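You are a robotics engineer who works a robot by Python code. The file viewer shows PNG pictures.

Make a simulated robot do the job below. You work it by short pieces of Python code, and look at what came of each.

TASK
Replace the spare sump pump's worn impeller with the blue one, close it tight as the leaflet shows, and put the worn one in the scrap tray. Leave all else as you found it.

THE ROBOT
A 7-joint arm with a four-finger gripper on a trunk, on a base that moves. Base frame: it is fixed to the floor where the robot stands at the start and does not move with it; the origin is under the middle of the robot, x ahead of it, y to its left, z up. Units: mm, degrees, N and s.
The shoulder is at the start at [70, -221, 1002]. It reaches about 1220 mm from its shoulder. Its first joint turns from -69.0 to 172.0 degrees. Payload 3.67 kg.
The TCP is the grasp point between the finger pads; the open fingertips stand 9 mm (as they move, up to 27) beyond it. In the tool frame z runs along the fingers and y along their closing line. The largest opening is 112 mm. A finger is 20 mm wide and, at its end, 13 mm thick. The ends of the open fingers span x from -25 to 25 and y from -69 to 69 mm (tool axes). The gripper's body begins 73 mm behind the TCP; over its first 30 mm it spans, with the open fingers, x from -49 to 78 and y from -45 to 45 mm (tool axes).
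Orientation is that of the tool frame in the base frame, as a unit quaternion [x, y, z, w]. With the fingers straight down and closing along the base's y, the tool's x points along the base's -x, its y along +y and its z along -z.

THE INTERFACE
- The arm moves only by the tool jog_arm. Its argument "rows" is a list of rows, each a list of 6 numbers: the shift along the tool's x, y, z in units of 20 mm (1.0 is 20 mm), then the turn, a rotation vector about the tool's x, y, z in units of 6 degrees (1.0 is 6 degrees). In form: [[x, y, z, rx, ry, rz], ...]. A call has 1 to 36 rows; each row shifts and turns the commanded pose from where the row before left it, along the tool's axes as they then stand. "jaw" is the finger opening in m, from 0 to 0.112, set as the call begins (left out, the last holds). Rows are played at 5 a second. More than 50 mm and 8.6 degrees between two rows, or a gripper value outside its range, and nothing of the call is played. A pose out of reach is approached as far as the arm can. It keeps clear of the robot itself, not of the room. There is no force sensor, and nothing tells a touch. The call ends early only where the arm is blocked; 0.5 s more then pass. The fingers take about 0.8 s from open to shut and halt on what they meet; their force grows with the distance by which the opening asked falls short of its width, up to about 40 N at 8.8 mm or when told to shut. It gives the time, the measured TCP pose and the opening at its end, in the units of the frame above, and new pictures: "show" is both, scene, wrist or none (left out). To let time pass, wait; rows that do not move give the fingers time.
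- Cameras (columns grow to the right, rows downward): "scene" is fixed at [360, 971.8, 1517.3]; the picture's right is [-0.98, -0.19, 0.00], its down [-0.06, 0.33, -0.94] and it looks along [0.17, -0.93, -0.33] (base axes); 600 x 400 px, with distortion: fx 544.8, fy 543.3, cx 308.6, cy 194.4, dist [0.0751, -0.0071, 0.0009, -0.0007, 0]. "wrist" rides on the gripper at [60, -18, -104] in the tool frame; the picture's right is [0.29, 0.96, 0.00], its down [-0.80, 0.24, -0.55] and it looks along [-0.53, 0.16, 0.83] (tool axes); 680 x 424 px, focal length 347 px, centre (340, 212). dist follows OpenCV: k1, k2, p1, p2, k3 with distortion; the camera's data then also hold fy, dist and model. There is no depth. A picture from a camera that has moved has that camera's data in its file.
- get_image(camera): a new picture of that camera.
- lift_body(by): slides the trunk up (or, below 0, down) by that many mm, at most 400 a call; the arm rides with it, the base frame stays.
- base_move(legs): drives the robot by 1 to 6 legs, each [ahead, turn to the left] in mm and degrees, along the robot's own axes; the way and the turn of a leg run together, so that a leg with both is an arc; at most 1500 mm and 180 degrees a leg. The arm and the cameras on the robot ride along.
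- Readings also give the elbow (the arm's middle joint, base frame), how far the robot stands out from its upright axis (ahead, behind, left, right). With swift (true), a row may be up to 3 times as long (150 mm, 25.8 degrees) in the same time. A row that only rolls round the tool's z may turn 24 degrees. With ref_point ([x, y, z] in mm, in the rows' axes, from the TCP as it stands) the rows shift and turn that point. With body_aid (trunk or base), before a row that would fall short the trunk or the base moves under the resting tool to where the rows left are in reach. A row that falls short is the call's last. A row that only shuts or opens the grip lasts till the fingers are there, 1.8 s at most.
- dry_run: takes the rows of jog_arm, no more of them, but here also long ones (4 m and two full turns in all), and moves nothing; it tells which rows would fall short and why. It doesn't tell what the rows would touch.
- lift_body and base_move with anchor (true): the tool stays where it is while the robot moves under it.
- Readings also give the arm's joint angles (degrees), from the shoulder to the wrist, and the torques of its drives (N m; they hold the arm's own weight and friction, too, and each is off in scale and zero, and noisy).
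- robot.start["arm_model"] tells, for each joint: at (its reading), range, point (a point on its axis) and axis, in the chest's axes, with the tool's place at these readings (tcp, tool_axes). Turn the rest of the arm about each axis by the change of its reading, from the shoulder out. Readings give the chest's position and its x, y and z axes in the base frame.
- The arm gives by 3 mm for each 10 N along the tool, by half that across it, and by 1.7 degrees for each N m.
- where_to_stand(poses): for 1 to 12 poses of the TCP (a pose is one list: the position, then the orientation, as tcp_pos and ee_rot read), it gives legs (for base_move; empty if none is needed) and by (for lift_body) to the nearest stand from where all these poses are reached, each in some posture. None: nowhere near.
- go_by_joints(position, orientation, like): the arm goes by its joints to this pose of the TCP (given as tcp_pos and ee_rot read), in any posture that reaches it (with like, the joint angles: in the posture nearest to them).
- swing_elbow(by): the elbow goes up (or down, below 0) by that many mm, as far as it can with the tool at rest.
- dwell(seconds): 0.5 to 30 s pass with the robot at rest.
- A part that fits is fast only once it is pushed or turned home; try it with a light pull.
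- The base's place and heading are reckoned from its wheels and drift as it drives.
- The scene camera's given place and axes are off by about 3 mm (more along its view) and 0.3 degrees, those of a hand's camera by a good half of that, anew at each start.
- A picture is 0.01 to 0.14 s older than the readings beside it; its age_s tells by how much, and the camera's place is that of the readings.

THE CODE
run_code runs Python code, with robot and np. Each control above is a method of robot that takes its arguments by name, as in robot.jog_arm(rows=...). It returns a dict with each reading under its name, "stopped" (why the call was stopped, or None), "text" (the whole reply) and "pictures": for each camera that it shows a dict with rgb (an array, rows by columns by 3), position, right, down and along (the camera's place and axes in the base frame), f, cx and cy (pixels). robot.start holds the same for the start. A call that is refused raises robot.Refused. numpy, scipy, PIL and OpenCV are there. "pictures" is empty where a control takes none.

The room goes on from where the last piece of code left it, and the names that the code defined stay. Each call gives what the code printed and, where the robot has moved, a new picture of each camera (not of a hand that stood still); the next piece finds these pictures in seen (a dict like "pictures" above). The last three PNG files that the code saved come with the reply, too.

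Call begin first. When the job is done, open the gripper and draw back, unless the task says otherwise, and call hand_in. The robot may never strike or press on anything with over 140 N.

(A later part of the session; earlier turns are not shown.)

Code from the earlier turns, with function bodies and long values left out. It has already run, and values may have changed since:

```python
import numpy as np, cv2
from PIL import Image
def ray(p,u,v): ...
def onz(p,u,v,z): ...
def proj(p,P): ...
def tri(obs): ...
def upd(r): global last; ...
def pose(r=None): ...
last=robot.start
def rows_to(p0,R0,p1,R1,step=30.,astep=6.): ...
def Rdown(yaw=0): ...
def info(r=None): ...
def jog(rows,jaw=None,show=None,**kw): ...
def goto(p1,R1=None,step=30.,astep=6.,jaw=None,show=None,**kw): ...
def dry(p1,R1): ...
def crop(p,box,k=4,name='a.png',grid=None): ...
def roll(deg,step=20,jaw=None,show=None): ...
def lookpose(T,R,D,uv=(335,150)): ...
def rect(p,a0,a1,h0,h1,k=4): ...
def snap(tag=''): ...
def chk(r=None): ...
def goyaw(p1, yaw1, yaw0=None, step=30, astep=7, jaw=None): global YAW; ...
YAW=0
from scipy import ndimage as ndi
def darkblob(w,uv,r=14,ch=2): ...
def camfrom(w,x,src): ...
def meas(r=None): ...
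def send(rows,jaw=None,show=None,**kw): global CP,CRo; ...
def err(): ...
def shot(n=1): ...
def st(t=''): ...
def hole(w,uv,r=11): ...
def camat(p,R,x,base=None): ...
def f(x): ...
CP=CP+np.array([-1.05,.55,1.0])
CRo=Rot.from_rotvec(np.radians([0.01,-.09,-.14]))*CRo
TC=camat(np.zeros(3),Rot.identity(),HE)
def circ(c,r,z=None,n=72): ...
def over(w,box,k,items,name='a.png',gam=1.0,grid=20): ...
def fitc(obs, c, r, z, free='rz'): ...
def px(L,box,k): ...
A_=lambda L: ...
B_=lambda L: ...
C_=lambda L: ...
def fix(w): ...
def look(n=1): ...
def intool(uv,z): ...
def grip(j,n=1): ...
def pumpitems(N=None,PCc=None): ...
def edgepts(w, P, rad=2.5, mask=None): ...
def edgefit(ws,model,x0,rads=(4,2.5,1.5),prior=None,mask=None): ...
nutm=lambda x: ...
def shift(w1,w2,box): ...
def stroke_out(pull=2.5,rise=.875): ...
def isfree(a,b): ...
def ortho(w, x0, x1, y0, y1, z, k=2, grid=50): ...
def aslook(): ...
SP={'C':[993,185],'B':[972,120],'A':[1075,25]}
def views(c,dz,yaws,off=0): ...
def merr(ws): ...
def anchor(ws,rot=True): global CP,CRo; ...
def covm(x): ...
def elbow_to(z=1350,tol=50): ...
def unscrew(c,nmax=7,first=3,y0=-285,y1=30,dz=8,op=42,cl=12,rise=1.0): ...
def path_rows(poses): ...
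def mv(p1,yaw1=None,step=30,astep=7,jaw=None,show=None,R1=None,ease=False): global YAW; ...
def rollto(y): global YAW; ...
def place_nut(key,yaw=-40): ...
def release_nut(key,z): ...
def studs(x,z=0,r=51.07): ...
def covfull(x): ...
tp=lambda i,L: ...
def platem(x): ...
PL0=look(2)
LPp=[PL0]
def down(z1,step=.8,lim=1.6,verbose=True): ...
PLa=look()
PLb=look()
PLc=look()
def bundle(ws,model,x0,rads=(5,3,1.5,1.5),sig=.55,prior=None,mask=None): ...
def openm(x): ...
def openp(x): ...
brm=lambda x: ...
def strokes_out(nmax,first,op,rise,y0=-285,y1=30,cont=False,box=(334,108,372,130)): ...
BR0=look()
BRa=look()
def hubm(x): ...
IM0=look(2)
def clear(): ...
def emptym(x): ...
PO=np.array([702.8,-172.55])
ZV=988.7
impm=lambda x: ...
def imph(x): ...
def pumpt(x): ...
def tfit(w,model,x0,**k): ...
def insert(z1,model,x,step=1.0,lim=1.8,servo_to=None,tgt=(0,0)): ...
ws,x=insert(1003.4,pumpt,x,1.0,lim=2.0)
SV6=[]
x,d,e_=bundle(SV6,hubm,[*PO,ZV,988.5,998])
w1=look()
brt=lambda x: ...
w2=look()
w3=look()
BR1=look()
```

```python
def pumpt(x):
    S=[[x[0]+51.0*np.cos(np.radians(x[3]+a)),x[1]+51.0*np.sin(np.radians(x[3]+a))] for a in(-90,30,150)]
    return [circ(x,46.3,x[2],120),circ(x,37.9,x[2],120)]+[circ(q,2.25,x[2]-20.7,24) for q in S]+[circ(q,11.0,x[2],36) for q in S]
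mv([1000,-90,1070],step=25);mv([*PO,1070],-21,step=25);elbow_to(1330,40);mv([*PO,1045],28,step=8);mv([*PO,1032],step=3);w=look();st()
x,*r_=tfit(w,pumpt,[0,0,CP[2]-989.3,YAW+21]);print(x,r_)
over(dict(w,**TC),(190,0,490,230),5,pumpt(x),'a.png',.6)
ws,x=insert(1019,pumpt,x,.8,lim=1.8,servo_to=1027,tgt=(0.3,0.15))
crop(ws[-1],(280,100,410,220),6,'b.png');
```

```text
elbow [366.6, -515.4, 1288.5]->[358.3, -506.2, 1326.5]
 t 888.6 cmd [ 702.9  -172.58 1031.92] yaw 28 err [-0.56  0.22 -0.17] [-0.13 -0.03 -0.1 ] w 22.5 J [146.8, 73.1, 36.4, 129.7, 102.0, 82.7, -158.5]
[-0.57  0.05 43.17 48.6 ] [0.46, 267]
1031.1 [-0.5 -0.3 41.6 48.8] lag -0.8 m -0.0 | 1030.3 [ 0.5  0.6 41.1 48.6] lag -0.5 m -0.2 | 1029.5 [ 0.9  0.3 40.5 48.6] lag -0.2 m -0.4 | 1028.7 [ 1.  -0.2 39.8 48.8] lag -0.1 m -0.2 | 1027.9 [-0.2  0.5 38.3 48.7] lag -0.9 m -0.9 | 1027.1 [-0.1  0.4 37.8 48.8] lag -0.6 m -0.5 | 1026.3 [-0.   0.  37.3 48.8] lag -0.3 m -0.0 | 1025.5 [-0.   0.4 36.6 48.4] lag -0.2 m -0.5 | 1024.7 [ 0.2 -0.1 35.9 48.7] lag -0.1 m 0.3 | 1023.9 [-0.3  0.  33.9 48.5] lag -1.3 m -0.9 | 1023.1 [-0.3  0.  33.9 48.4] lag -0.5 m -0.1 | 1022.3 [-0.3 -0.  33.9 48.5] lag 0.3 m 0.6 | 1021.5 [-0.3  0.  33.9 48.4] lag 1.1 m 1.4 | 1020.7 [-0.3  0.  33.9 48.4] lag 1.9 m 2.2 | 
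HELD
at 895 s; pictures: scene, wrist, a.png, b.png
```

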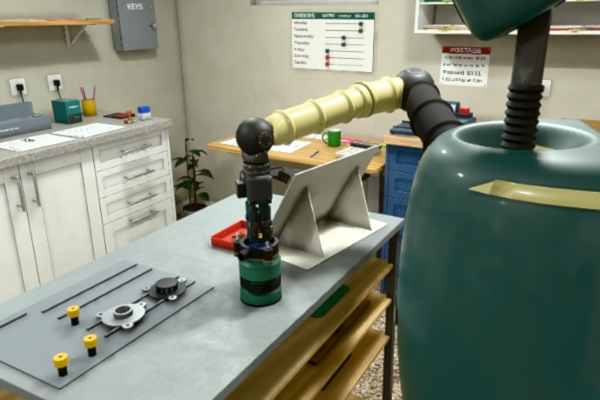

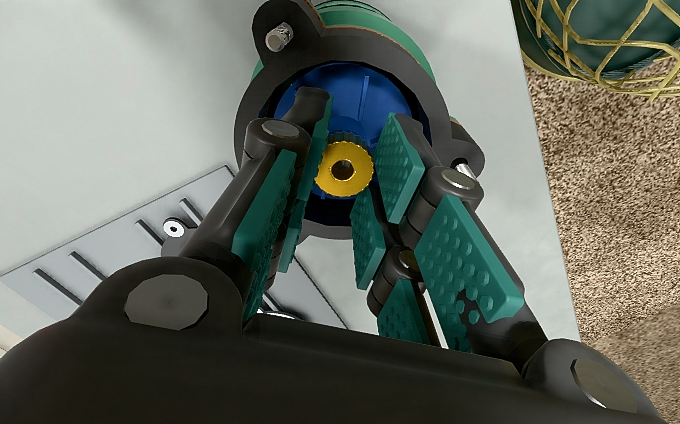

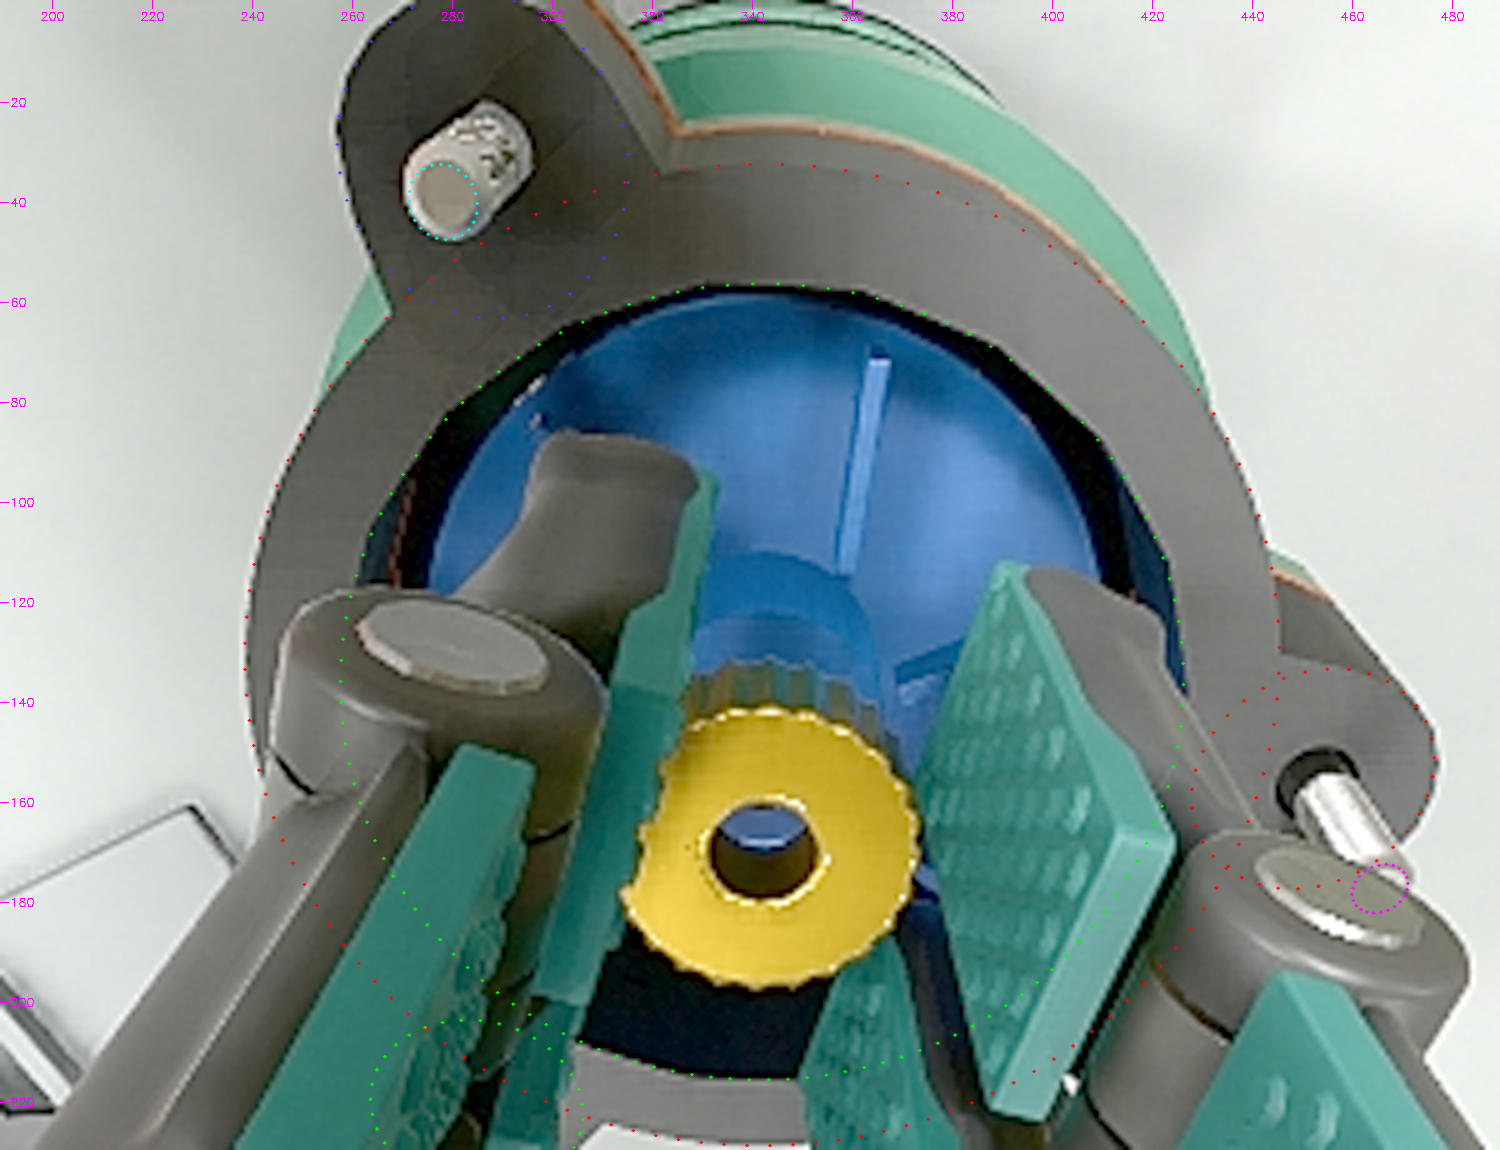

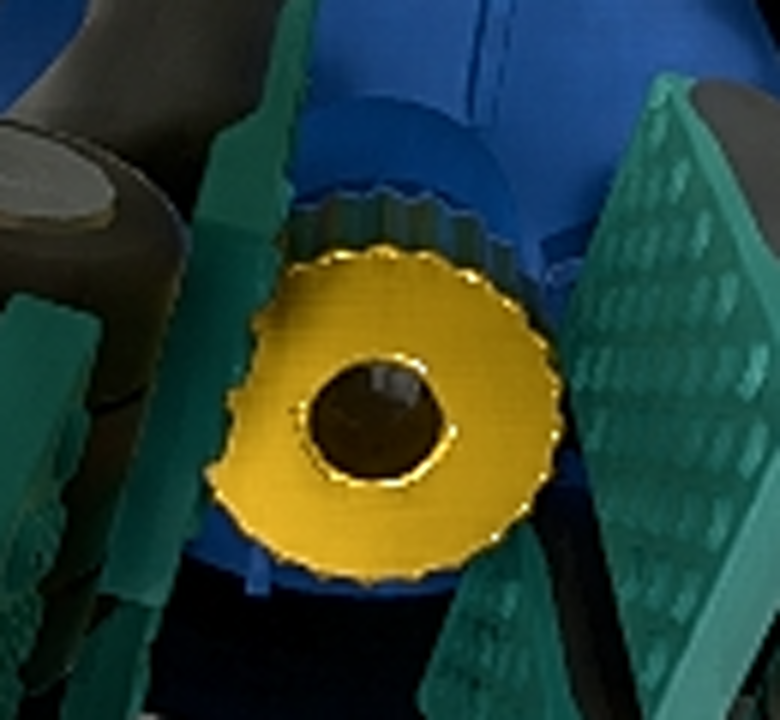

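```python
def brstate(w,z0,zn=18.7,ang=None):
    x=tfit(w,pumpt,[0,0,z0,(YAW+21+PROT) if ang is None else ang])[0];n_=tfit(w,lambda x:brt([0,x[0],x[1]]),[0,zn])[0]
    print('yaw',round(YAW),'cmd z',round(CP[2],1),'err',(w['mp']-CP).round(1),'pump',x[:3].round(1),'rot',round(x[3]-YAW-21,1),'nut',n_.round(1),'gap',round(x[2]-n_[1]-9.55,1),'w',w['w'],'T7',last['joint torques'][6])
    return x,n_
PROT=-.4
mv([CP[0],CP[1],1021.6])
for y in(-32,-92,-152,-212,-272):
    mv(CP+[0,0,-.21],y,astep=6);w=look();x,n_=brstate(w,w['mp'][2]-989)
a=w
mv(CP+[0,0,3.6]);b=look();brstate(b,b['mp'][2]-989);mv(CP+[0,0,-2.6])
```

```text
yaw -32 cmd z 1021.3 err [-0.8  0.3  1.4] pump [-0.3  0.  33.8] rot -0.0 nut [-0.1 18.5] gap 5.8 w 22.5 T7 -0.01
yaw -92 cmd z 1021.1 err [-0.6  0.2  1.5] pump [-0.3  0.1 33.4] rot -0.4 nut [-0.2 18.6] gap 5.2 w 22.5 T7 -0.03
yaw -152 cmd z 1020.9 err [-0.5 -0.6  1.8] pump [-0.2  0.  33.2] rot 0.3 nut [-0.3 18.7] gap 4.9 w 22.5 T7 0.13
yaw -212 cmd z 1020.7 err [-0.4 -0.   0.8] pump [-0.2  0.  32.7] rot -0.3 nut [-0.2 18.7] gap 4.5 w 22.5 T7 -0.03
yaw -272 cmd z 1020.5 err [0.7 0.2 1.2] pump [-0.2 -0.1 32.5] rot 0.3 nut [-0.2 18.6] gap 4.4 w 22.5 T7 0.08
yaw -272 cmd z 1024.1 err [ 0.7  0.2 -2.3] pump [-0.2 -0.1 32.6] rot 0.3 nut [-0.2 18.6] gap 4.5 w 22.5 T7 -0.1
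at 910 s; pictures: scene, wrist
```

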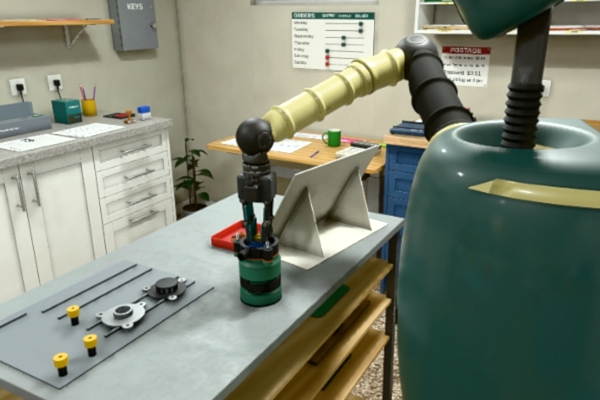

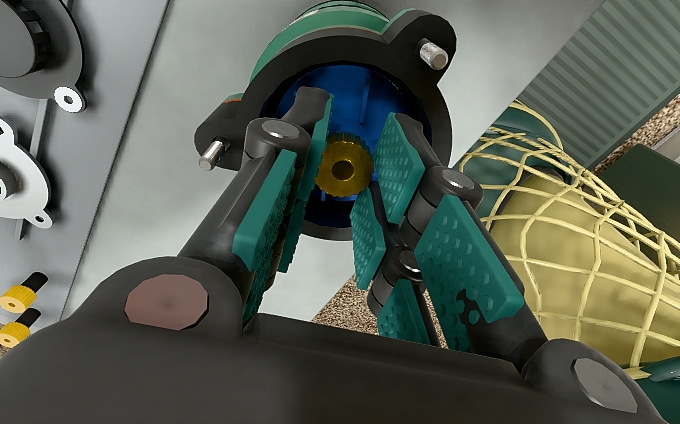

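```python
done=False
for k in range(4):
    grip(34);rollto(28);w=look();x,n_=brstate(w,w['mp'][2]-989)
    mv(CP+np.r_[CRo.apply([x[0]*.7,x[1]*.7,0])[:2],np.clip(n_[1]*-1+18.6,-1,1)*.5])
    grip(12)
    for y in(-32,-92,-152,-212,-272):
        mv(CP+[0,0,-.25],y,astep=6);w=look();x,n_=brstate(w,w['mp'][2]-989)
        if x[2]-n_[1]-9.55<.95 or abs(x[3]-YAW-21)>2: done=True;break
    if done:break
crop(w,(280,100,410,220),6,'b.png');
```

```text
yaw 28 cmd z 1021.5 err [ 0.4  0.  -1.1] pump [ 0.   0.1 32.2] rot -0.2 nut [ 0.3 18.6] gap 4.1 w 34.3 T7 0.07
yaw -32 cmd z 1021.3 err [ 0.6 -0.6 -0.4] pump [ 0.2  0.  32.6] rot 0.2 nut [ 0.  19.3] gap 3.7 w 22.4 T7 -0.09
yaw -92 cmd z 1021.1 err [-0.2 -0.8  0. ] pump [ 0.2  0.1 32.3] rot -0.2 nut [ 0.2 19.7] gap 3.1 w 22.4 T7 -0.09
yaw -152 cmd z 1020.9 err [-0.7 -0.7  0.2] pump [ 0.2  0.  32.1] rot 0.0 nut [ 0.1 19.6] gap 2.9 w 22.4 T7 0.11
yaw -212 cmd z 1020.7 err [ 0.1 -1.1 -0.4] pump [ 0.2 -0.  31.7] rot -0.3 nut [ 0.2 19.7] gap 2.5 w 22.4 T7 0.19
yaw -272 cmd z 1020.5 err [ 0.5 -0.4 -0. ] pump [ 0.1 -0.1 31.5] rot 0.1 nut [-0.2 19.2] gap 2.7 w 22.4 T7 0.04
yaw 28 cmd z 1020.5 err [ 0.8 -0.4  0.1] pump [ 0.4 -0.4 31.7] rot -0.3 nut [-0.2 19.9] gap 2.3 w 34.4 T7 0.09
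yaw -32 cmd z 1019.7 err [-0.3  0.1  0.2] pump [-0.6 -0.  30.9] rot 0.3 nut [-0.4 17.3] gap 4.1 w 22.5 T7 -0.13
yaw -92 cmd z 1019.5 err [-0.4  0.4 -0.5] pump [-0.5  0.1 30.8] rot -0.0 nut [ 0.  17.5] gap 3.8 w 22.5 T7 -0.01
yaw -152 cmd z 1019.3 err [-0.4  0.4  0.4] pump [-0.4  0.  30.4] rot 0.3 nut [-0.5 17.3] gap 3.6 w 22.5 T7 -0.07
yaw -212 cmd z 1019.1 err [-0.1  0.1 -0.3] pump [-0.3  0.1 30.3] rot -0.5 nut [-0.2 17.7] gap 3.0 w 22.5 T7 -0.06
yaw -272 cmd z 1018.9 err [ 0.  -0.6 -0.2] pump [-0.4 -0.1 29.9] rot 0.2 nut [-0.2 17.7] gap 2.6 w 22.5 T7 -0.01
yaw 28 cmd z 1018.9 err [-0.2 -0.1 -0.7] pump [-0.3  0.4 29.9] rot -0.2 nut [ 0.5 17.4] gap 2.9 w 34.6 T7 -0.02
yaw -32 cmd z 1019.3 err [ 0.7 -0.8  0. ] pump [ 0.6  0.  30.4] rot -0.1 nut [ 0.3 20. ] gap 0.9 w 22.6 T7 -0.05
at 958 s; pictures: scene, wrist, b.png
```

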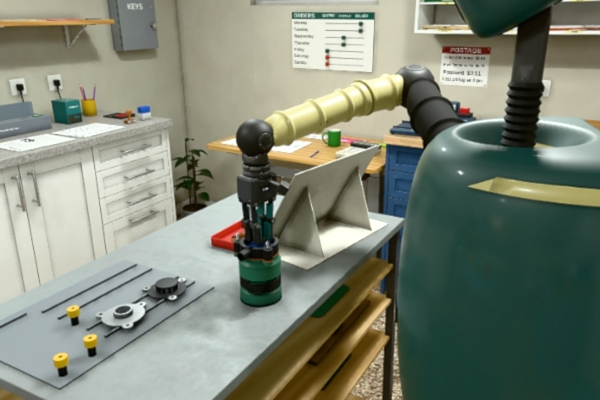

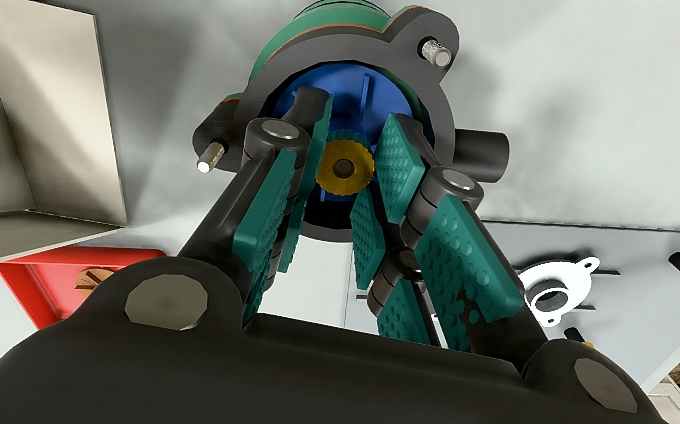

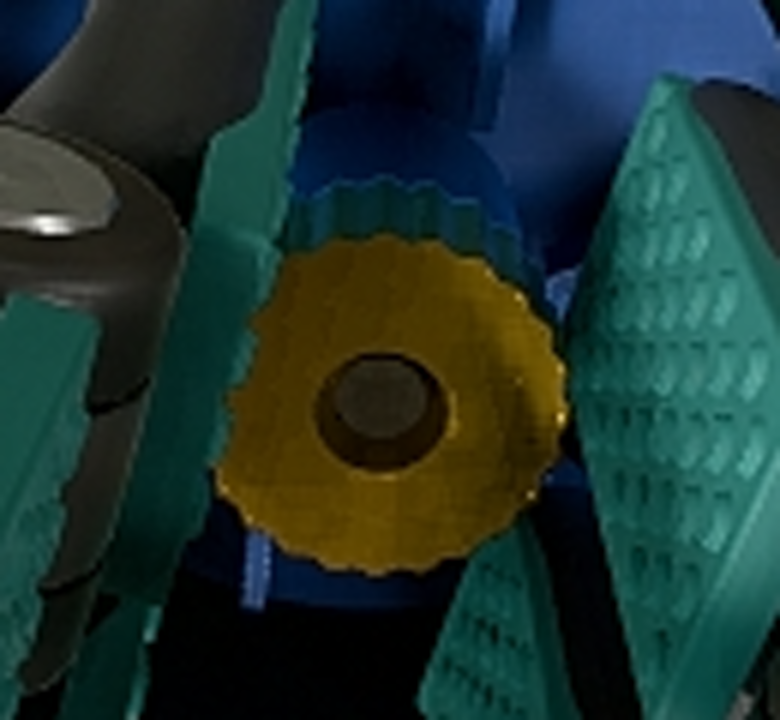

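```python
def brstate(w,z0,zn=19,pr=True):
    x=tfit(w,pumpt,[0,0,z0,(YAW+21+PROT)])[0];n_=tfit(w,lambda q:brt([x[0],x[1],q[0]]),[zn])[0][0]
    s_=tfit(w,lambda q:[circ(x,3.05,q[0],36)],[x[2]-9.05],rads=(1.5,1))[0][0]
    if pr:print('yaw',round(YAW),'cmd z',round(CP[2],1),'err',(w['mp']-CP).round(1),'pump',x[:3].round(1),'rot',round(x[3]-YAW-21,1),'nut',n_.round(1),'gap',round(x[2]-n_-9.55,1),'shaft below',round(s_-n_,1),'w',w['w'],'T7',last['joint torques'][6])
    return x,n_
PROT=0;TS=[]
x,n_=brstate(w,w['mp'][2]-989)
while YAW>-275:
    gap=x[2]-n_-9.55;stp=30 if gap>.7 else 10
    mv(CP+[0,0,-1.4*stp/360],YAW-stp,astep=5);w=look();TS.append(w);x,n_=brstate(w,w['mp'][2]-989)
    if abs(x[3]-YAW-21)>2:print('pump turns');break
Image.fromarray(np.hstack([crop(w,(305,120,385,205),4,None) for w in TS[-5:]])).save('a.png')
```

```text
yaw -32 cmd z 1019.3 err [ 0.7 -0.8  0. ] pump [ 0.6  0.  30.4] rot -0.0 nut 18.8 gap 2.0 shaft below 2.6 w 22.6 T7 -0.05
yaw -62 cmd z 1019.1 err [ 0.1 -1.4  0.2] pump [ 0.5  0.1 30.3] rot -0.1 nut 19.0 gap 1.8 shaft below 2.0 w 22.6 T7 0.06
yaw -92 cmd z 1018.9 err [-0.5 -0.7 -0. ] pump [ 0.6  0.2 30.1] rot -0.1 nut 19.1 gap 1.5 shaft below 1.8 w 22.6 T7 0.04
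yaw -122 cmd z 1018.7 err [-1.  -0.8  0.2] pump [ 0.6  0.2 30. ] rot 0.1 nut 18.7 gap 1.7 shaft below 1.9 w 22.6 T7 0.02
yaw -152 cmd z 1018.5 err [-0.9 -0.5  0.6] pump [ 0.7  0.1 29.7] rot 0.2 nut 18.8 gap 1.3 shaft below 1.5 w 22.6 T7 0.0
yaw -182 cmd z 1018.3 err [-1.1 -1.1  0.2] pump [ 0.7  0.1 29.7] rot 0.5 nut 18.7 gap 1.5 shaft below 1.5 w 22.6 T7 0.01
yaw -212 cmd z 1018.1 err [-0.8  0.2  0.1] pump [ 0.7  0.1 29.7] rot -0.4 nut 18.6 gap 1.5 shaft below 1.4 w 22.6 T7 0.08
yaw -242 cmd z 1017.9 err [-1.6  0.6  1.1] pump [ 0.7 -0.1 29.3] rot -0.1 nut 18.4 gap 1.3 shaft below 1.4 w 22.6 T7 0.06
yaw -272 cmd z 1017.7 err [-0.4 -0.1  0.5] pump [ 0.6 -0.1 29.2] rot 0.1 nut 18.5 gap 1.1 shaft below 1.4 w 22.6 T7 -0.04
yaw -302 cmd z 1017.5 err [-0.2 -0.4  0.3] pump [ 0.5 -0.1 29.2] rot -0.1 nut 18.6 gap 1.0 shaft below 1.3 w 22.6 T7 0.04
at 977 s; pictures: scene, wrist, a.png
```

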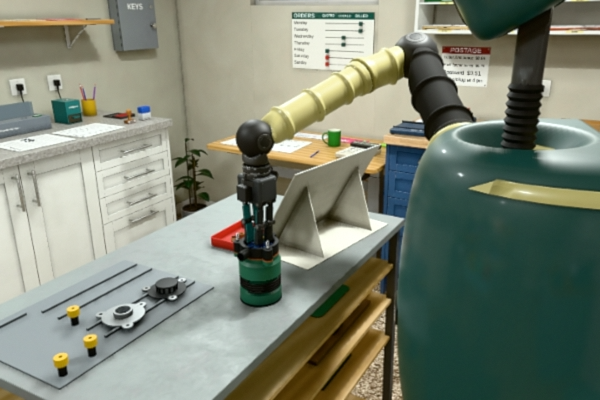

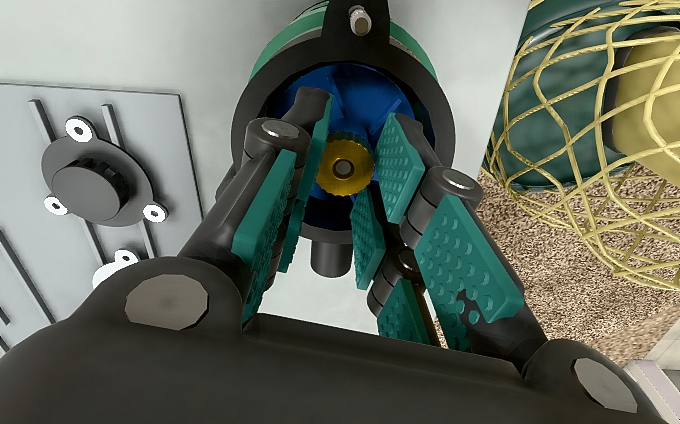

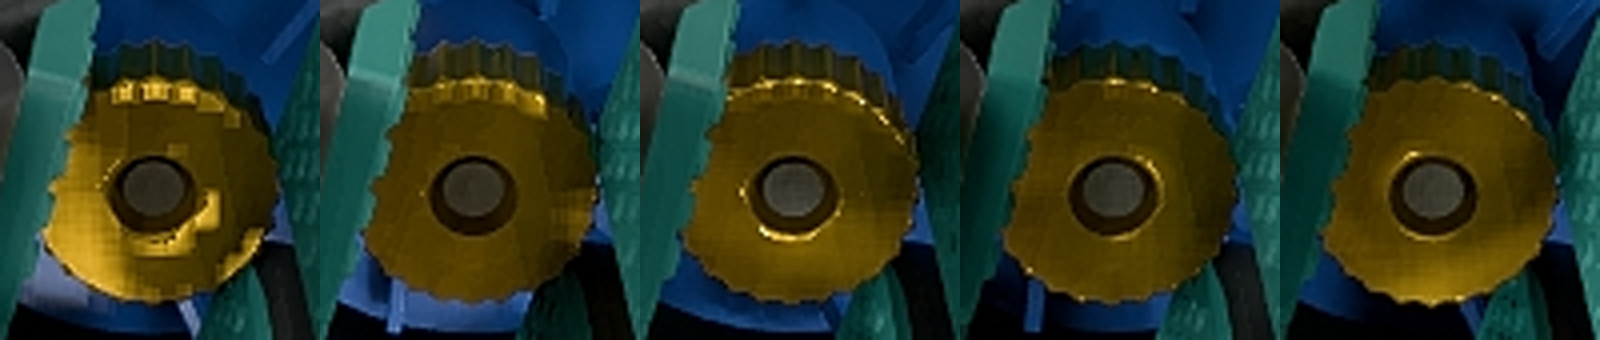

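```python
def knurl(w,c,r=12.26,a0=110,a1=250,k=24):
    a=np.radians(np.arange(a0,a1,.5));rr=np.arange(r-.9,r+.5,.15)
    P=np.stack([c[0]+rr[None]*np.cos(a)[:,None],c[1]+rr[None]*np.sin(a)[:,None],np.full((len(a),len(rr)),c[2])],2)
    uv=proj(TC,P.reshape(-1,3)).reshape(len(a),len(rr),2).astype(np.float32)
    im=np.sqrt(w['rgb'].astype(np.float32));I=cv2.remap(im[...,0]-im[...,2],uv[...,0],uv[...,1],cv2.INTER_CUBIC).mean(1)
    I=(I-ndi.gaussian_filter1d(I,20))*np.hanning(len(a))
    z=(I*np.exp(1j*k*a)).sum()/len(a)
    return round(np.degrees(np.angle(z))/k,1),round(abs(z),3)
print([(k,knurl(w,[x[0],x[1],n_],k=k)[1]) for k in range(18,32,2)])
print([knurl(w_,[x[0],x[1],n_]) for w_ in TS])
grip(34);rollto(28);w=look();x,n_=brstate(w,w['mp'][2]-989)
mv(CP+np.r_[CRo.apply([(x[0]-.1)*.7,x[1]*.7,0])[:2],0]);grip(8);w=look();x,n_=brstate(w,w['mp'][2]-989)
TS=[w];k0=knurl(w,[x[0],x[1],n_]);print(k0)
while YAW>-275:
    mv(CP+[0,0,0 if len(TS)%5 else -.2],YAW-10,astep=3.4);w=look();TS.append(w);x,n_=brstate(w,w['mp'][2]-989);k1=knurl(w,[x[0],x[1],n_]);print('    knurl',k1)
    if abs(x[3]-YAW-21)>2:print('pump turns');break
    if abs((k1[0]-k0[0]+7.5)%15-7.5)>2.5:print('slip');break
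Image.fromarray(np.hstack([crop(w,(305,120,385,205),4,None) for w in TS[-5:]])).save('a.png')
```

```text
[(18, np.float64(0.062)), (20, np.float64(0.096)), (22, np.float64(0.043)), (24, np.float64(0.137)), (26, np.float64(0.103)), (28, np.float64(0.005)), (30, np.float64(0.032))]
[(np.float64(-0.8), np.float64(0.148)), (np.float64(-0.9), np.float64(0.23)), (np.float64(-1.3), np.float64(0.149)), (np.float64(-1.1), np.float64(0.033)), (np.float64(-1.6), np.float64(0.232)), (np.float64(-1.3), np.float64(0.284)), (np.float64(-1.2), np.float64(0.295)), (np.float64(-1.4), np.float64(0.334)), (np.float64(-0.5), np.float64(0.137))]
yaw 28 cmd z 1017.5 err [ 0.2  0.2 -0.6] pump [ 0.7 -0.4 28.3] rot -0.2 nut 17.6 gap 1.1 shaft below 1.3 w 34.5 T7 0.11
yaw 28 cmd z 1017.5 err [-0.6 -0.   0.5] pump [-0.7 -0.  28.6] rot -0.5 nut 18.1 gap 1.0 shaft below 1.3 w 22.6 T7 -0.27
(np.float64(-2.1), np.float64(0.19))
yaw 18 cmd z 1017.5 err [-0.7  0.3  0.5] pump [-0.7 -0.  28.4] rot 0.0 nut 18.1 gap 0.8 shaft below 1.2 w 22.6 T7 0.04
    knurl (np.float64(-2.0), np.float64(0.2))
yaw 8 cmd z 1017.5 err [-0.4  0.2  0.1] pump [-0.7 -0.  28.6] rot 0.0 nut 18.3 gap 0.8 shaft below 1.2 w 22.6 T7 0.04
    knurl (np.float64(-2.7), np.float64(0.095))
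yaw -2 cmd z 1017.5 err [-0.5 -0.2 -0.3] pump [-0.7  0.  28.5] rot 0.0 nut 18.2 gap 0.7 shaft below 1.1 w 22.6 T7 -0.02
    knurl (np.float64(-2.9), np.float64(0.072))
yaw -12 cmd z 1017.5 err [-1.1  0.5 -0.3] pump [-0.7  0.  28.6] rot 0.5 nut 18.1 gap 0.9 shaft below 1.2 w 22.6 T7 -0.02
    knurl (np.float64(-1.8), np.float64(0.18))
yaw -22 cmd z 1017.3 err [-1.4 -0.   0.1] pump [-0.7 -0.  28.3] rot 0.5 nut 18.0 gap 0.8 shaft below 1.3 w 22.6 T7 0.0
    knurl (np.float64(-2.0), np.float64(0.18))
yaw -32 cmd z 1017.3 err [ 0.2 -0.4  0. ] pump [-0.6  0.  28.3] rot 0.2 nut 17.9 gap 0.9 shaft below 1.3 w 22.6 T7 0.17
    knurl (np.float64(-1.7), np.float64(0.193))
yaw -42 cmd z 1017.3 err [-0.6  0.2  0.3] pump [-0.7 -0.  28.4] rot 0.5 nut 18.0 gap 0.9 shaft below 1.3 w 22.6 T7 0.08
    knurl (np.float64(-1.7), np.float64(0.275))
yaw -52 cmd z 1017.3 err [-0.2  0.2 -0.1] pump [-0.7  0.  28.3] rot 0.2 nut 18.2 gap 0.6 shaft below 1.1 w 22.6 T7 0.01
    knurl (np.float64(-3.2), np.float64(0.164))
yaw -62 cmd z 1017.3 err [-0.4  0.3 -0.1] pump [-0.7  0.  28.2] rot -0.0 nut 18.4 gap 0.3 shaft below 0.9 w 22.6 T7 0.1
    knurl (np.float64(-3.0), np.float64(0.137))
yaw -72 cmd z 1017.1 err [-0.1  0.1  0.1] pump [-0.6  0.1 28.3] rot -0.1 nut 18.3 gap 0.5 shaft below 0.9 w 22.6 T7 0.08
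    knurl (np.float64(-2.3), np.float64(0.152))
yaw -82 cmd z 1017.1 err [ 0.  -0.1 -0.1] pump [-0.6  0.  28.2] rot -0.3 nut 18.2 gap 0.5 shaft below 0.9 w 22.6 T7 0.02
    knurl (np.float64(-1.9), np.float64(0.16))
yaw -92 cmd z 1017.1 err [ 0.1 -0.   0.1] pump [-0.6  0.  28.1] rot -0.2 nut 18.2 gap 0.4 shaft below 0.8 w 22.6 T7 0.07
    knurl (np.float64(-1.9), np.float64(0.185))
yaw -102 cmd z 1017.1 err [-0.6  0.3  0.2] pump [-0.5 -0.  28.1] rot -0.1 nut 17.9 gap 0.6 shaft below 1.0 w 22.6 T7 0.14
    knurl (np.float64(-1.7), np.float64(0.273))
yaw -112 cmd z 1017.1 err [ 0.1  0.  -0.8] pump [-0.5 -0.1 28. ] rot 0.1 nut 17.7 gap 0.8 shaft below 1.1 w 22.6 T7 0.02
    knurl (np.float64(-2.6), np.float64(0.28))
yaw -122 cmd z 1016.9 err [0.3 0.7 0.3] pump [-0.5 -0.1 28. ] rot -0.1 nut 17.7 gap 0.8 shaft below 1.1 w 22.6 T7 -0.11
    knurl (np.float64(-3.0), np.float64(0.239))
yaw -132 cmd z 1016.9 err [-0.1 -0.2 -0. ] pump [-0.5 -0.1 28.2] rot -0.1 nut 17.7 gap 1.0 shaft below 1.1 w 22.6 T7 0.12
    knurl (np.float64(-2.7), np.float64(0.208))
yaw -142 cmd z 1016.9 err [ 0.4 -0.1 -0. ] pump [-0.4 -0.1 27.9] rot 0.2 nut 18.0 gap 0.4 shaft below 0.8 w 22.6 T7 0.06
    knurl (np.float64(-3.9), np.float64(0.112))
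yaw -152 cmd z 1016.9 err [0.4 0.2 0.1] pump [-0.5 -0.2 28. ] rot 0.3 nut 18.2 gap 0.3 shaft below 0.6 w 22.6 T7 0.02
    knurl (np.float64(-4.5), np.float64(0.083))
yaw -162 cmd z 1016.9 err [0.8 0.5 0.1] pump [-0.4 -0.1 27.9] rot 0.7 nut 18.1 gap 0.2 shaft below 0.5 w 22.6 T7 0.17
    knurl (np.float64(-4.2), np.float64(0.041))
yaw -172 cmd z 1016.7 err [ 0.5  0.6 -0.2] pump [-0.5 -0.1 28. ] rot 0.8 nut 18.4 gap 0.0 shaft below 0.3 w 22.6 T7 0.2
    knurl (np.float64(-3.1), np.float64(0.071))
yaw -182 cmd z 1016.7 err [ 0.8 -0.  -0.1] pump [-0.4 -0.1 27.9] rot -0.5 nut 18.0 gap 0.4 shaft below 0.6 w 22.6 T7 0.17
    knurl (np.float64(-3.0), np.float64(0.181))
yaw -192 cmd z 1016.7 err [ 0.6 -0.1 -0.2] pump [-0.4 -0.1 28. ] rot 0.3 nut 17.8 gap 0.6 shaft below 0.8 w 22.6 T7 0.2
    knurl (np.float64(-3.3), np.float64(0.254))
yaw -202 cmd z 1016.7 err [ 0.9 -0.2  0.3] pump [-0.4 -0.2 28. ] rot 0.2 nut 18.2 gap 0.2 shaft below 0.4 w 22.6 T7 0.08
    knurl (np.float64(-3.5), np.float64(0.275))
yaw -212 cmd z 1016.7 err [ 0.6 -0.1 -0.3] pump [-0.4 -0.1 27.7] rot 0.2 nut 18.2 gap -0.0 shaft below 0.3 w 22.6 T7 0.09
    knurl (np.float64(-3.5), np.float64(0.279))
yaw -222 cmd z 1016.5 err [0.6 0.9 0.2] pump [-0.4 -0.2 27.7] rot 0.4 nut 18.1 gap 0.1 shaft below 0.4 w 22.6 T7 0.06
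    knurl (np.float64(-3.6), np.float64(0.283))
yaw -232 cmd z 1016.5 err [ 0.3 -0.1  0.4] pump [-0.4 -0.1 27.5] rot 0.1 nut 18.2 gap -0.2 shaft below 0.3 w 22.6 T7 0.26
    knurl (np.float64(-3.7), np.float64(0.281))
yaw -242 cmd z 1016.5 err [-0.2 -0.   0.1] pump [-0.4 -0.2 27.5] rot 0.5 nut 18.1 gap -0.2 shaft below 0.3 w 22.6 T7 0.36
    knurl (np.float64(-4.4), np.float64(0.222))
yaw -252 cmd z 1016.5 err [ 1.  -0.1  0.2] pump [-0.4 -0.2 27.5] rot 0.6 nut 18.0 gap -0.0 shaft below 0.5 w 22.5 T7 0.22
    knurl (np.float64(-4.5), np.float64(0.286))
yaw -262 cmd z 1016.5 err [ 0.2 -0.1 -0.5] pump [-0.3 -0.1 27.5] rot 0.4 nut 18.1 gap -0.2 shaft below 0.4 w 22.2 T7 0.1
    knurl (np.float64(4.7), np.float64(0.322))
slip
at 1018 s; pictures: scene, wrist, a.png
```

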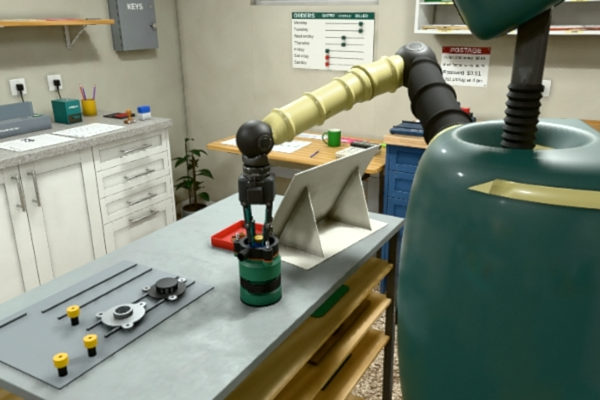

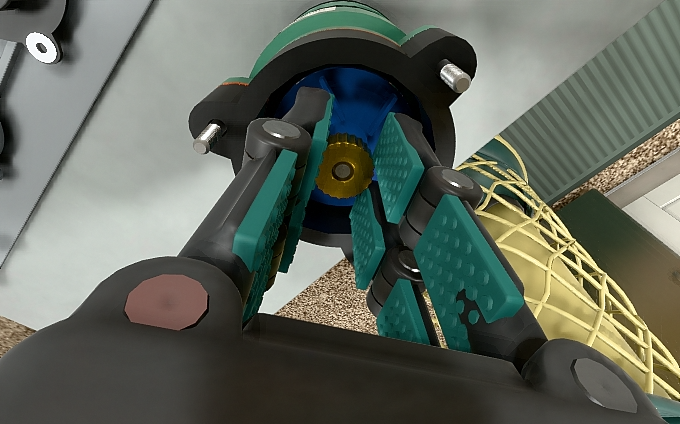

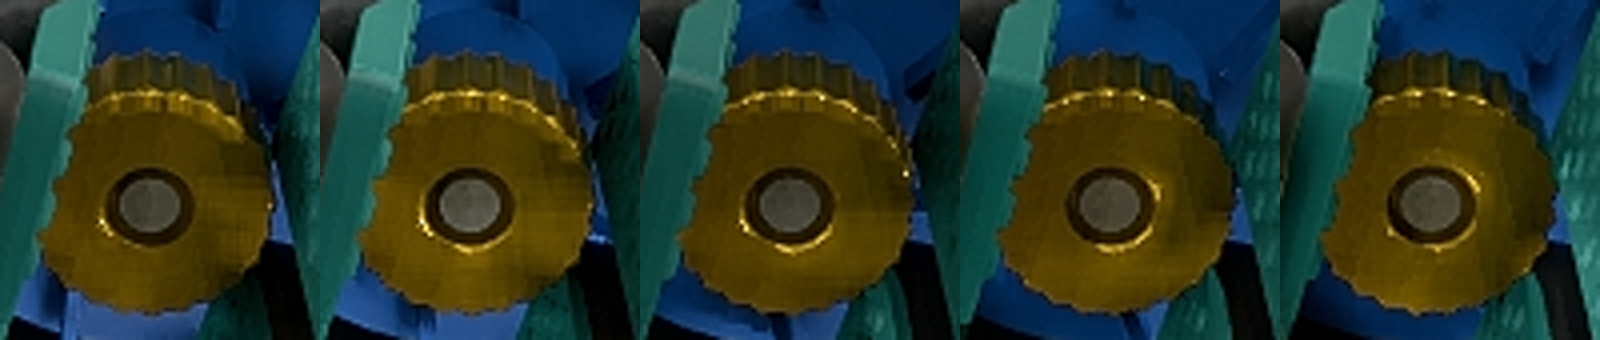

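```python
for i in range(4):
    mv(CP,YAW-4,astep=2);w=look();TS.append(w);x,n_=brstate(w,w['mp'][2]-989);print('    knurl',knurl(w,[x[0],x[1],n_]))
    if abs(x[3]-YAW-21)>2.5:print('pump turns');break
Image.fromarray(np.hstack([crop(w,(305,120,385,205),4,None) for w in TS[-5:]])).save('a.png')
```

```text
yaw -266 cmd z 1016.5 err [ 0.6 -0.  -0.1] pump [-0.2 -0.1 27.5] rot 0.4 nut 18.2 gap -0.3 shaft below 0.3 w 22.2 T7 0.27
    knurl (np.float64(1.2), np.float64(0.294))
yaw -270 cmd z 1016.5 err [ 0.5  0.3 -0.6] pump [-0.3 -0.1 27.6] rot 0.8 nut 18.0 gap 0.0 shaft below 0.5 w 22.2 T7 0.14
    knurl (np.float64(-1.2), np.float64(0.294))
yaw -274 cmd z 1016.5 err [ 0.4  0.2 -0.2] pump [-0.3 -0.1 27.4] rot 0.7 nut 17.9 gap -0.1 shaft below 0.6 w 22.2 T7 0.22
    knurl (np.float64(-3.8), np.float64(0.268))
yaw -278 cmd z 1016.5 err [ 0.9 -0.2 -0.8] pump [-0.3 -0.1 27.5] rot 0.9 nut 18.1 gap -0.1 shaft below 0.5 w 22.2 T7 0.26
    knurl (np.float64(-5.1), np.float64(0.207))
at 1022 s; pictures: scene, wrist, a.png
```

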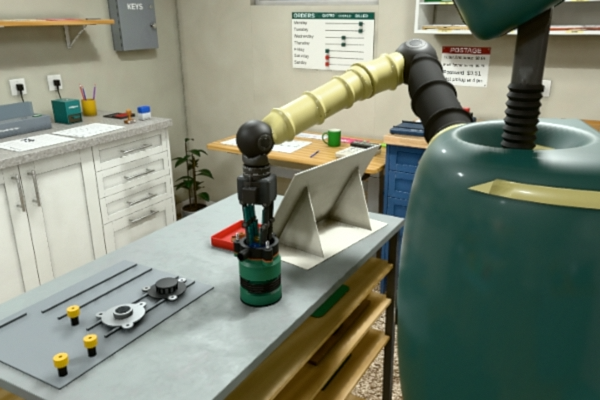

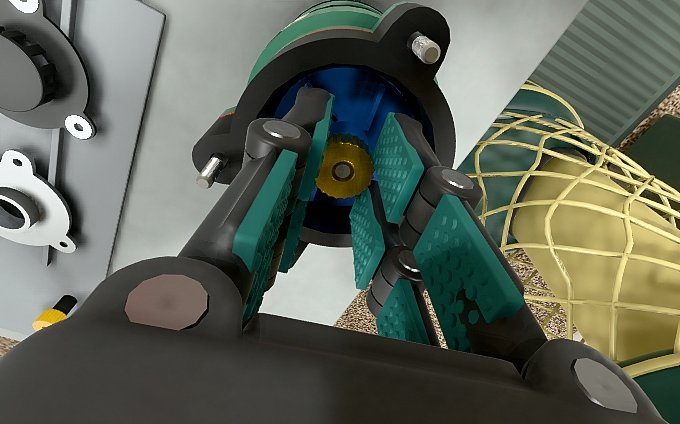

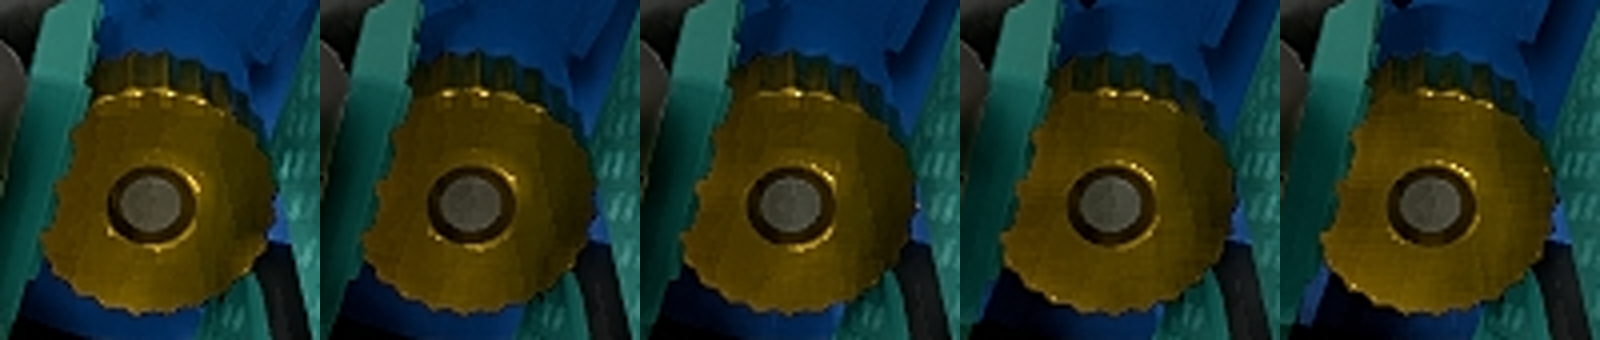

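```python
grip(34);rollto(-100);w=look();x,n_=brstate(w,w['mp'][2]-989)
mv(CP+np.r_[CRo.apply([(x[0]-.1)*.6,x[1]*.6,0])[:2],0]);grip(0);w=look();x,n_=brstate(w,w['mp'][2]-989);print('    knurl',knurl(w,[x[0],x[1],n_]))
for i in range(8):
    mv(CP,YAW-4,astep=2);w=look();TS.append(w);x,n_=brstate(w,w['mp'][2]-989);print('    knurl',knurl(w,[x[0],x[1],n_]))
    if abs(x[3]-YAW-21)>3:print('pump turns');break
```

```text
yaw -100 cmd z 1016.5 err [-0.4  0.  -0.3] pump [-0.3 -0.4 26.7] rot 0.3 nut 17.2 gap 0.0 shaft below 0.4 w 33.7 T7 -0.06
yaw -100 cmd z 1016.5 err [ 0.6 -0.2 -0.1] pump [-0.  -0.  27.3] rot 0.3 nut 17.8 gap -0.0 shaft below 0.4 w 22.0 T7 0.01
    knurl (np.float64(-6.6), np.float64(0.16))
yaw -104 cmd z 1016.5 err [ 0.3 -0.  -0.2] pump [-0.1  0.  27.2] rot 0.9 nut 17.8 gap -0.1 shaft below 0.4 w 22.0 T7 0.21
    knurl (np.float64(-6.5), np.float64(0.191))
yaw -108 cmd z 1016.5 err [ 0.3 -0.3 -0.7] pump [-0.   0.1 27.1] rot 0.8 nut 17.7 gap -0.1 shaft below 0.4 w 22.0 T7 0.26
    knurl (np.float64(-6.8), np.float64(0.236))
yaw -112 cmd z 1016.5 err [-0.4  0.2  0.1] pump [-0.   0.  27.2] rot 1.1 nut 17.7 gap -0.1 shaft below 0.4 w 22.0 T7 0.26
    knurl (np.float64(-7.4), np.float64(0.179))
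yaw -116 cmd z 1016.5 err [-0.3 -0.6 -0.3] pump [-0.1 -0.  27.4] rot 0.9 nut 17.8 gap -0.0 shaft below 0.5 w 22.0 T7 0.36
    knurl (np.float64(-6.8), np.float64(0.151))
yaw -120 cmd z 1016.5 err [ 0.2 -0.2 -0.2] pump [-0.1  0.  27.3] rot 0.9 nut 17.8 gap -0.0 shaft below 0.4 w 22.0 T7 0.22
    knurl (np.float64(-7.3), np.float64(0.207))
yaw -124 cmd z 1016.5 err [ 0.7  0.  -0.6] pump [-0.1  0.  27.3] rot 1.0 nut 17.8 gap 0.0 shaft below 0.4 w 22.0 T7 0.3
    knurl (np.float64(6.7), np.float64(0.186))
yaw -128 cmd z 1016.5 err [ 0.1  0.2 -0.7] pump [-0.1 -0.  27.3] rot 1.6 nut 17.9 gap -0.2 shaft below 0.3 w 22.0 T7 0.64
    knurl (np.float64(-7.2), np.float64(0.103))
yaw -132 cmd z 1016.5 err [ 0.2 -0.6 -0. ] pump [-0.2  0.  27.4] rot 1.7 nut 17.6 gap 0.3 shaft below 0.6 w 22.5 T7 0.71
    knurl (np.float64(4.1), np.float64(0.214))
at 1036 s; pictures: scene, wrist
```

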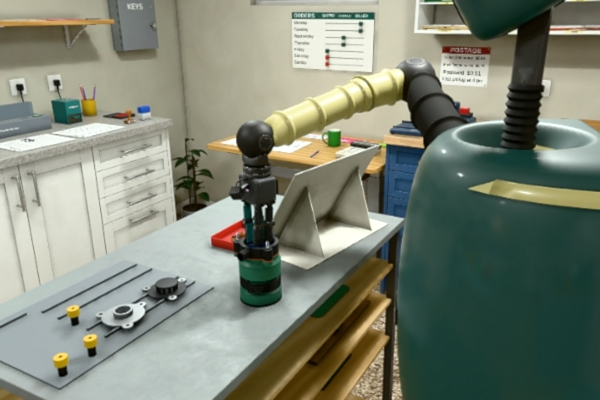

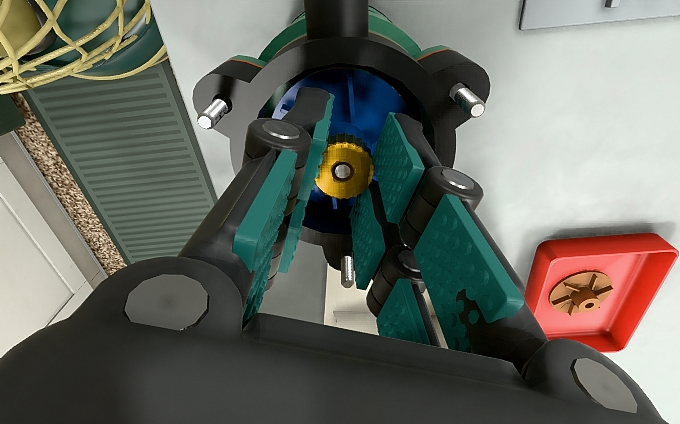

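```python
grip(21);grip(34);w=look();x,n_=brstate(w,w['mp'][2]-989)
mv([CP[0],CP[1],1040],step=6);wB=look();x,n_=brstate(wB,wB['mp'][2]-989,41.5)
over(wB,(250,40,440,230),5,[],'b.png',.8)
mv([*PO,1070],-21,jaw=.054);mv([*SP['plate'],1050],step=25);mv([*SP['plate'],930],step=20);w1=look();st()
def platet(x):
    # tool frame: x,y,z of plate top, angle
    S=[[x[0]+51.0*np.cos(np.radians(x[3]+a)),x[1]+51.0*np.sin(np.radians(x[3]+a))] for a in(-90,30,150)]
    return [circ(x,16.85,x[2]-12),circ(x,21,x[2]-12),circ(x,46.3,x[2],120)]+[circ(q,3.5,x[2],36) for q in S]+[circ(q,11.0,x[2],36) for q in S]
xp=tfit(w1,platet,[0,0,75,0]);print(xp,tfit(PLc,platet,[0,0,75,0]))
for w_ in(PL0,LPp[-1],PLa,PLb):print(tfit(w_,platet,[0,0,29.5,0]))
over(dict(w1,**TC),(200,0,480,230),5,platet(xp[0]),'a.png');
```

```text
yaw -132 cmd z 1016.5 err [ 0.6 -0.6 -0.9] pump [ 0.3 -0.3 27.1] rot 0.6 nut 17.5 gap 0.1 shaft below 0.5 w 34.1 T7 0.0
yaw -132 cmd z 1039.9 err [ 1.  -0.3  0.1] pump [-0.4 -0.5 50.5] rot 0.6 nut 41.4 gap -0.4 shaft below 0.0 w 34.1 T7 -0.03
 t 1047.9 cmd [979.96 -15.92 929.93] yaw -21 err [-0.27  0.32  0.89] [ 0.06 -0.17  0.07] w 54.2 J [116.0, 36.0, 47.0, 93.3, 111.5, 63.5, -114.1]
(array([-0.37, -0.69, 75.16,  0.07]), 0.25, 361) (array([ 0.82,  0.06, 73.96, -0.21]), 0.25, 357)
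(array([ 0.14, -0.08, 29.44, -0.15]), 0.27, 365)
(array([ 0.12, -0.09, 29.44, -0.12]), 0.26, 352)
(array([ 0.1 , -0.01, 29.52, -0.14]), 0.26, 346)
(array([-0.02,  0.26, 28.69, -0.29]), 0.28, 346)
at 1048 s; pictures: scene, wrist, b.png, a.png
```

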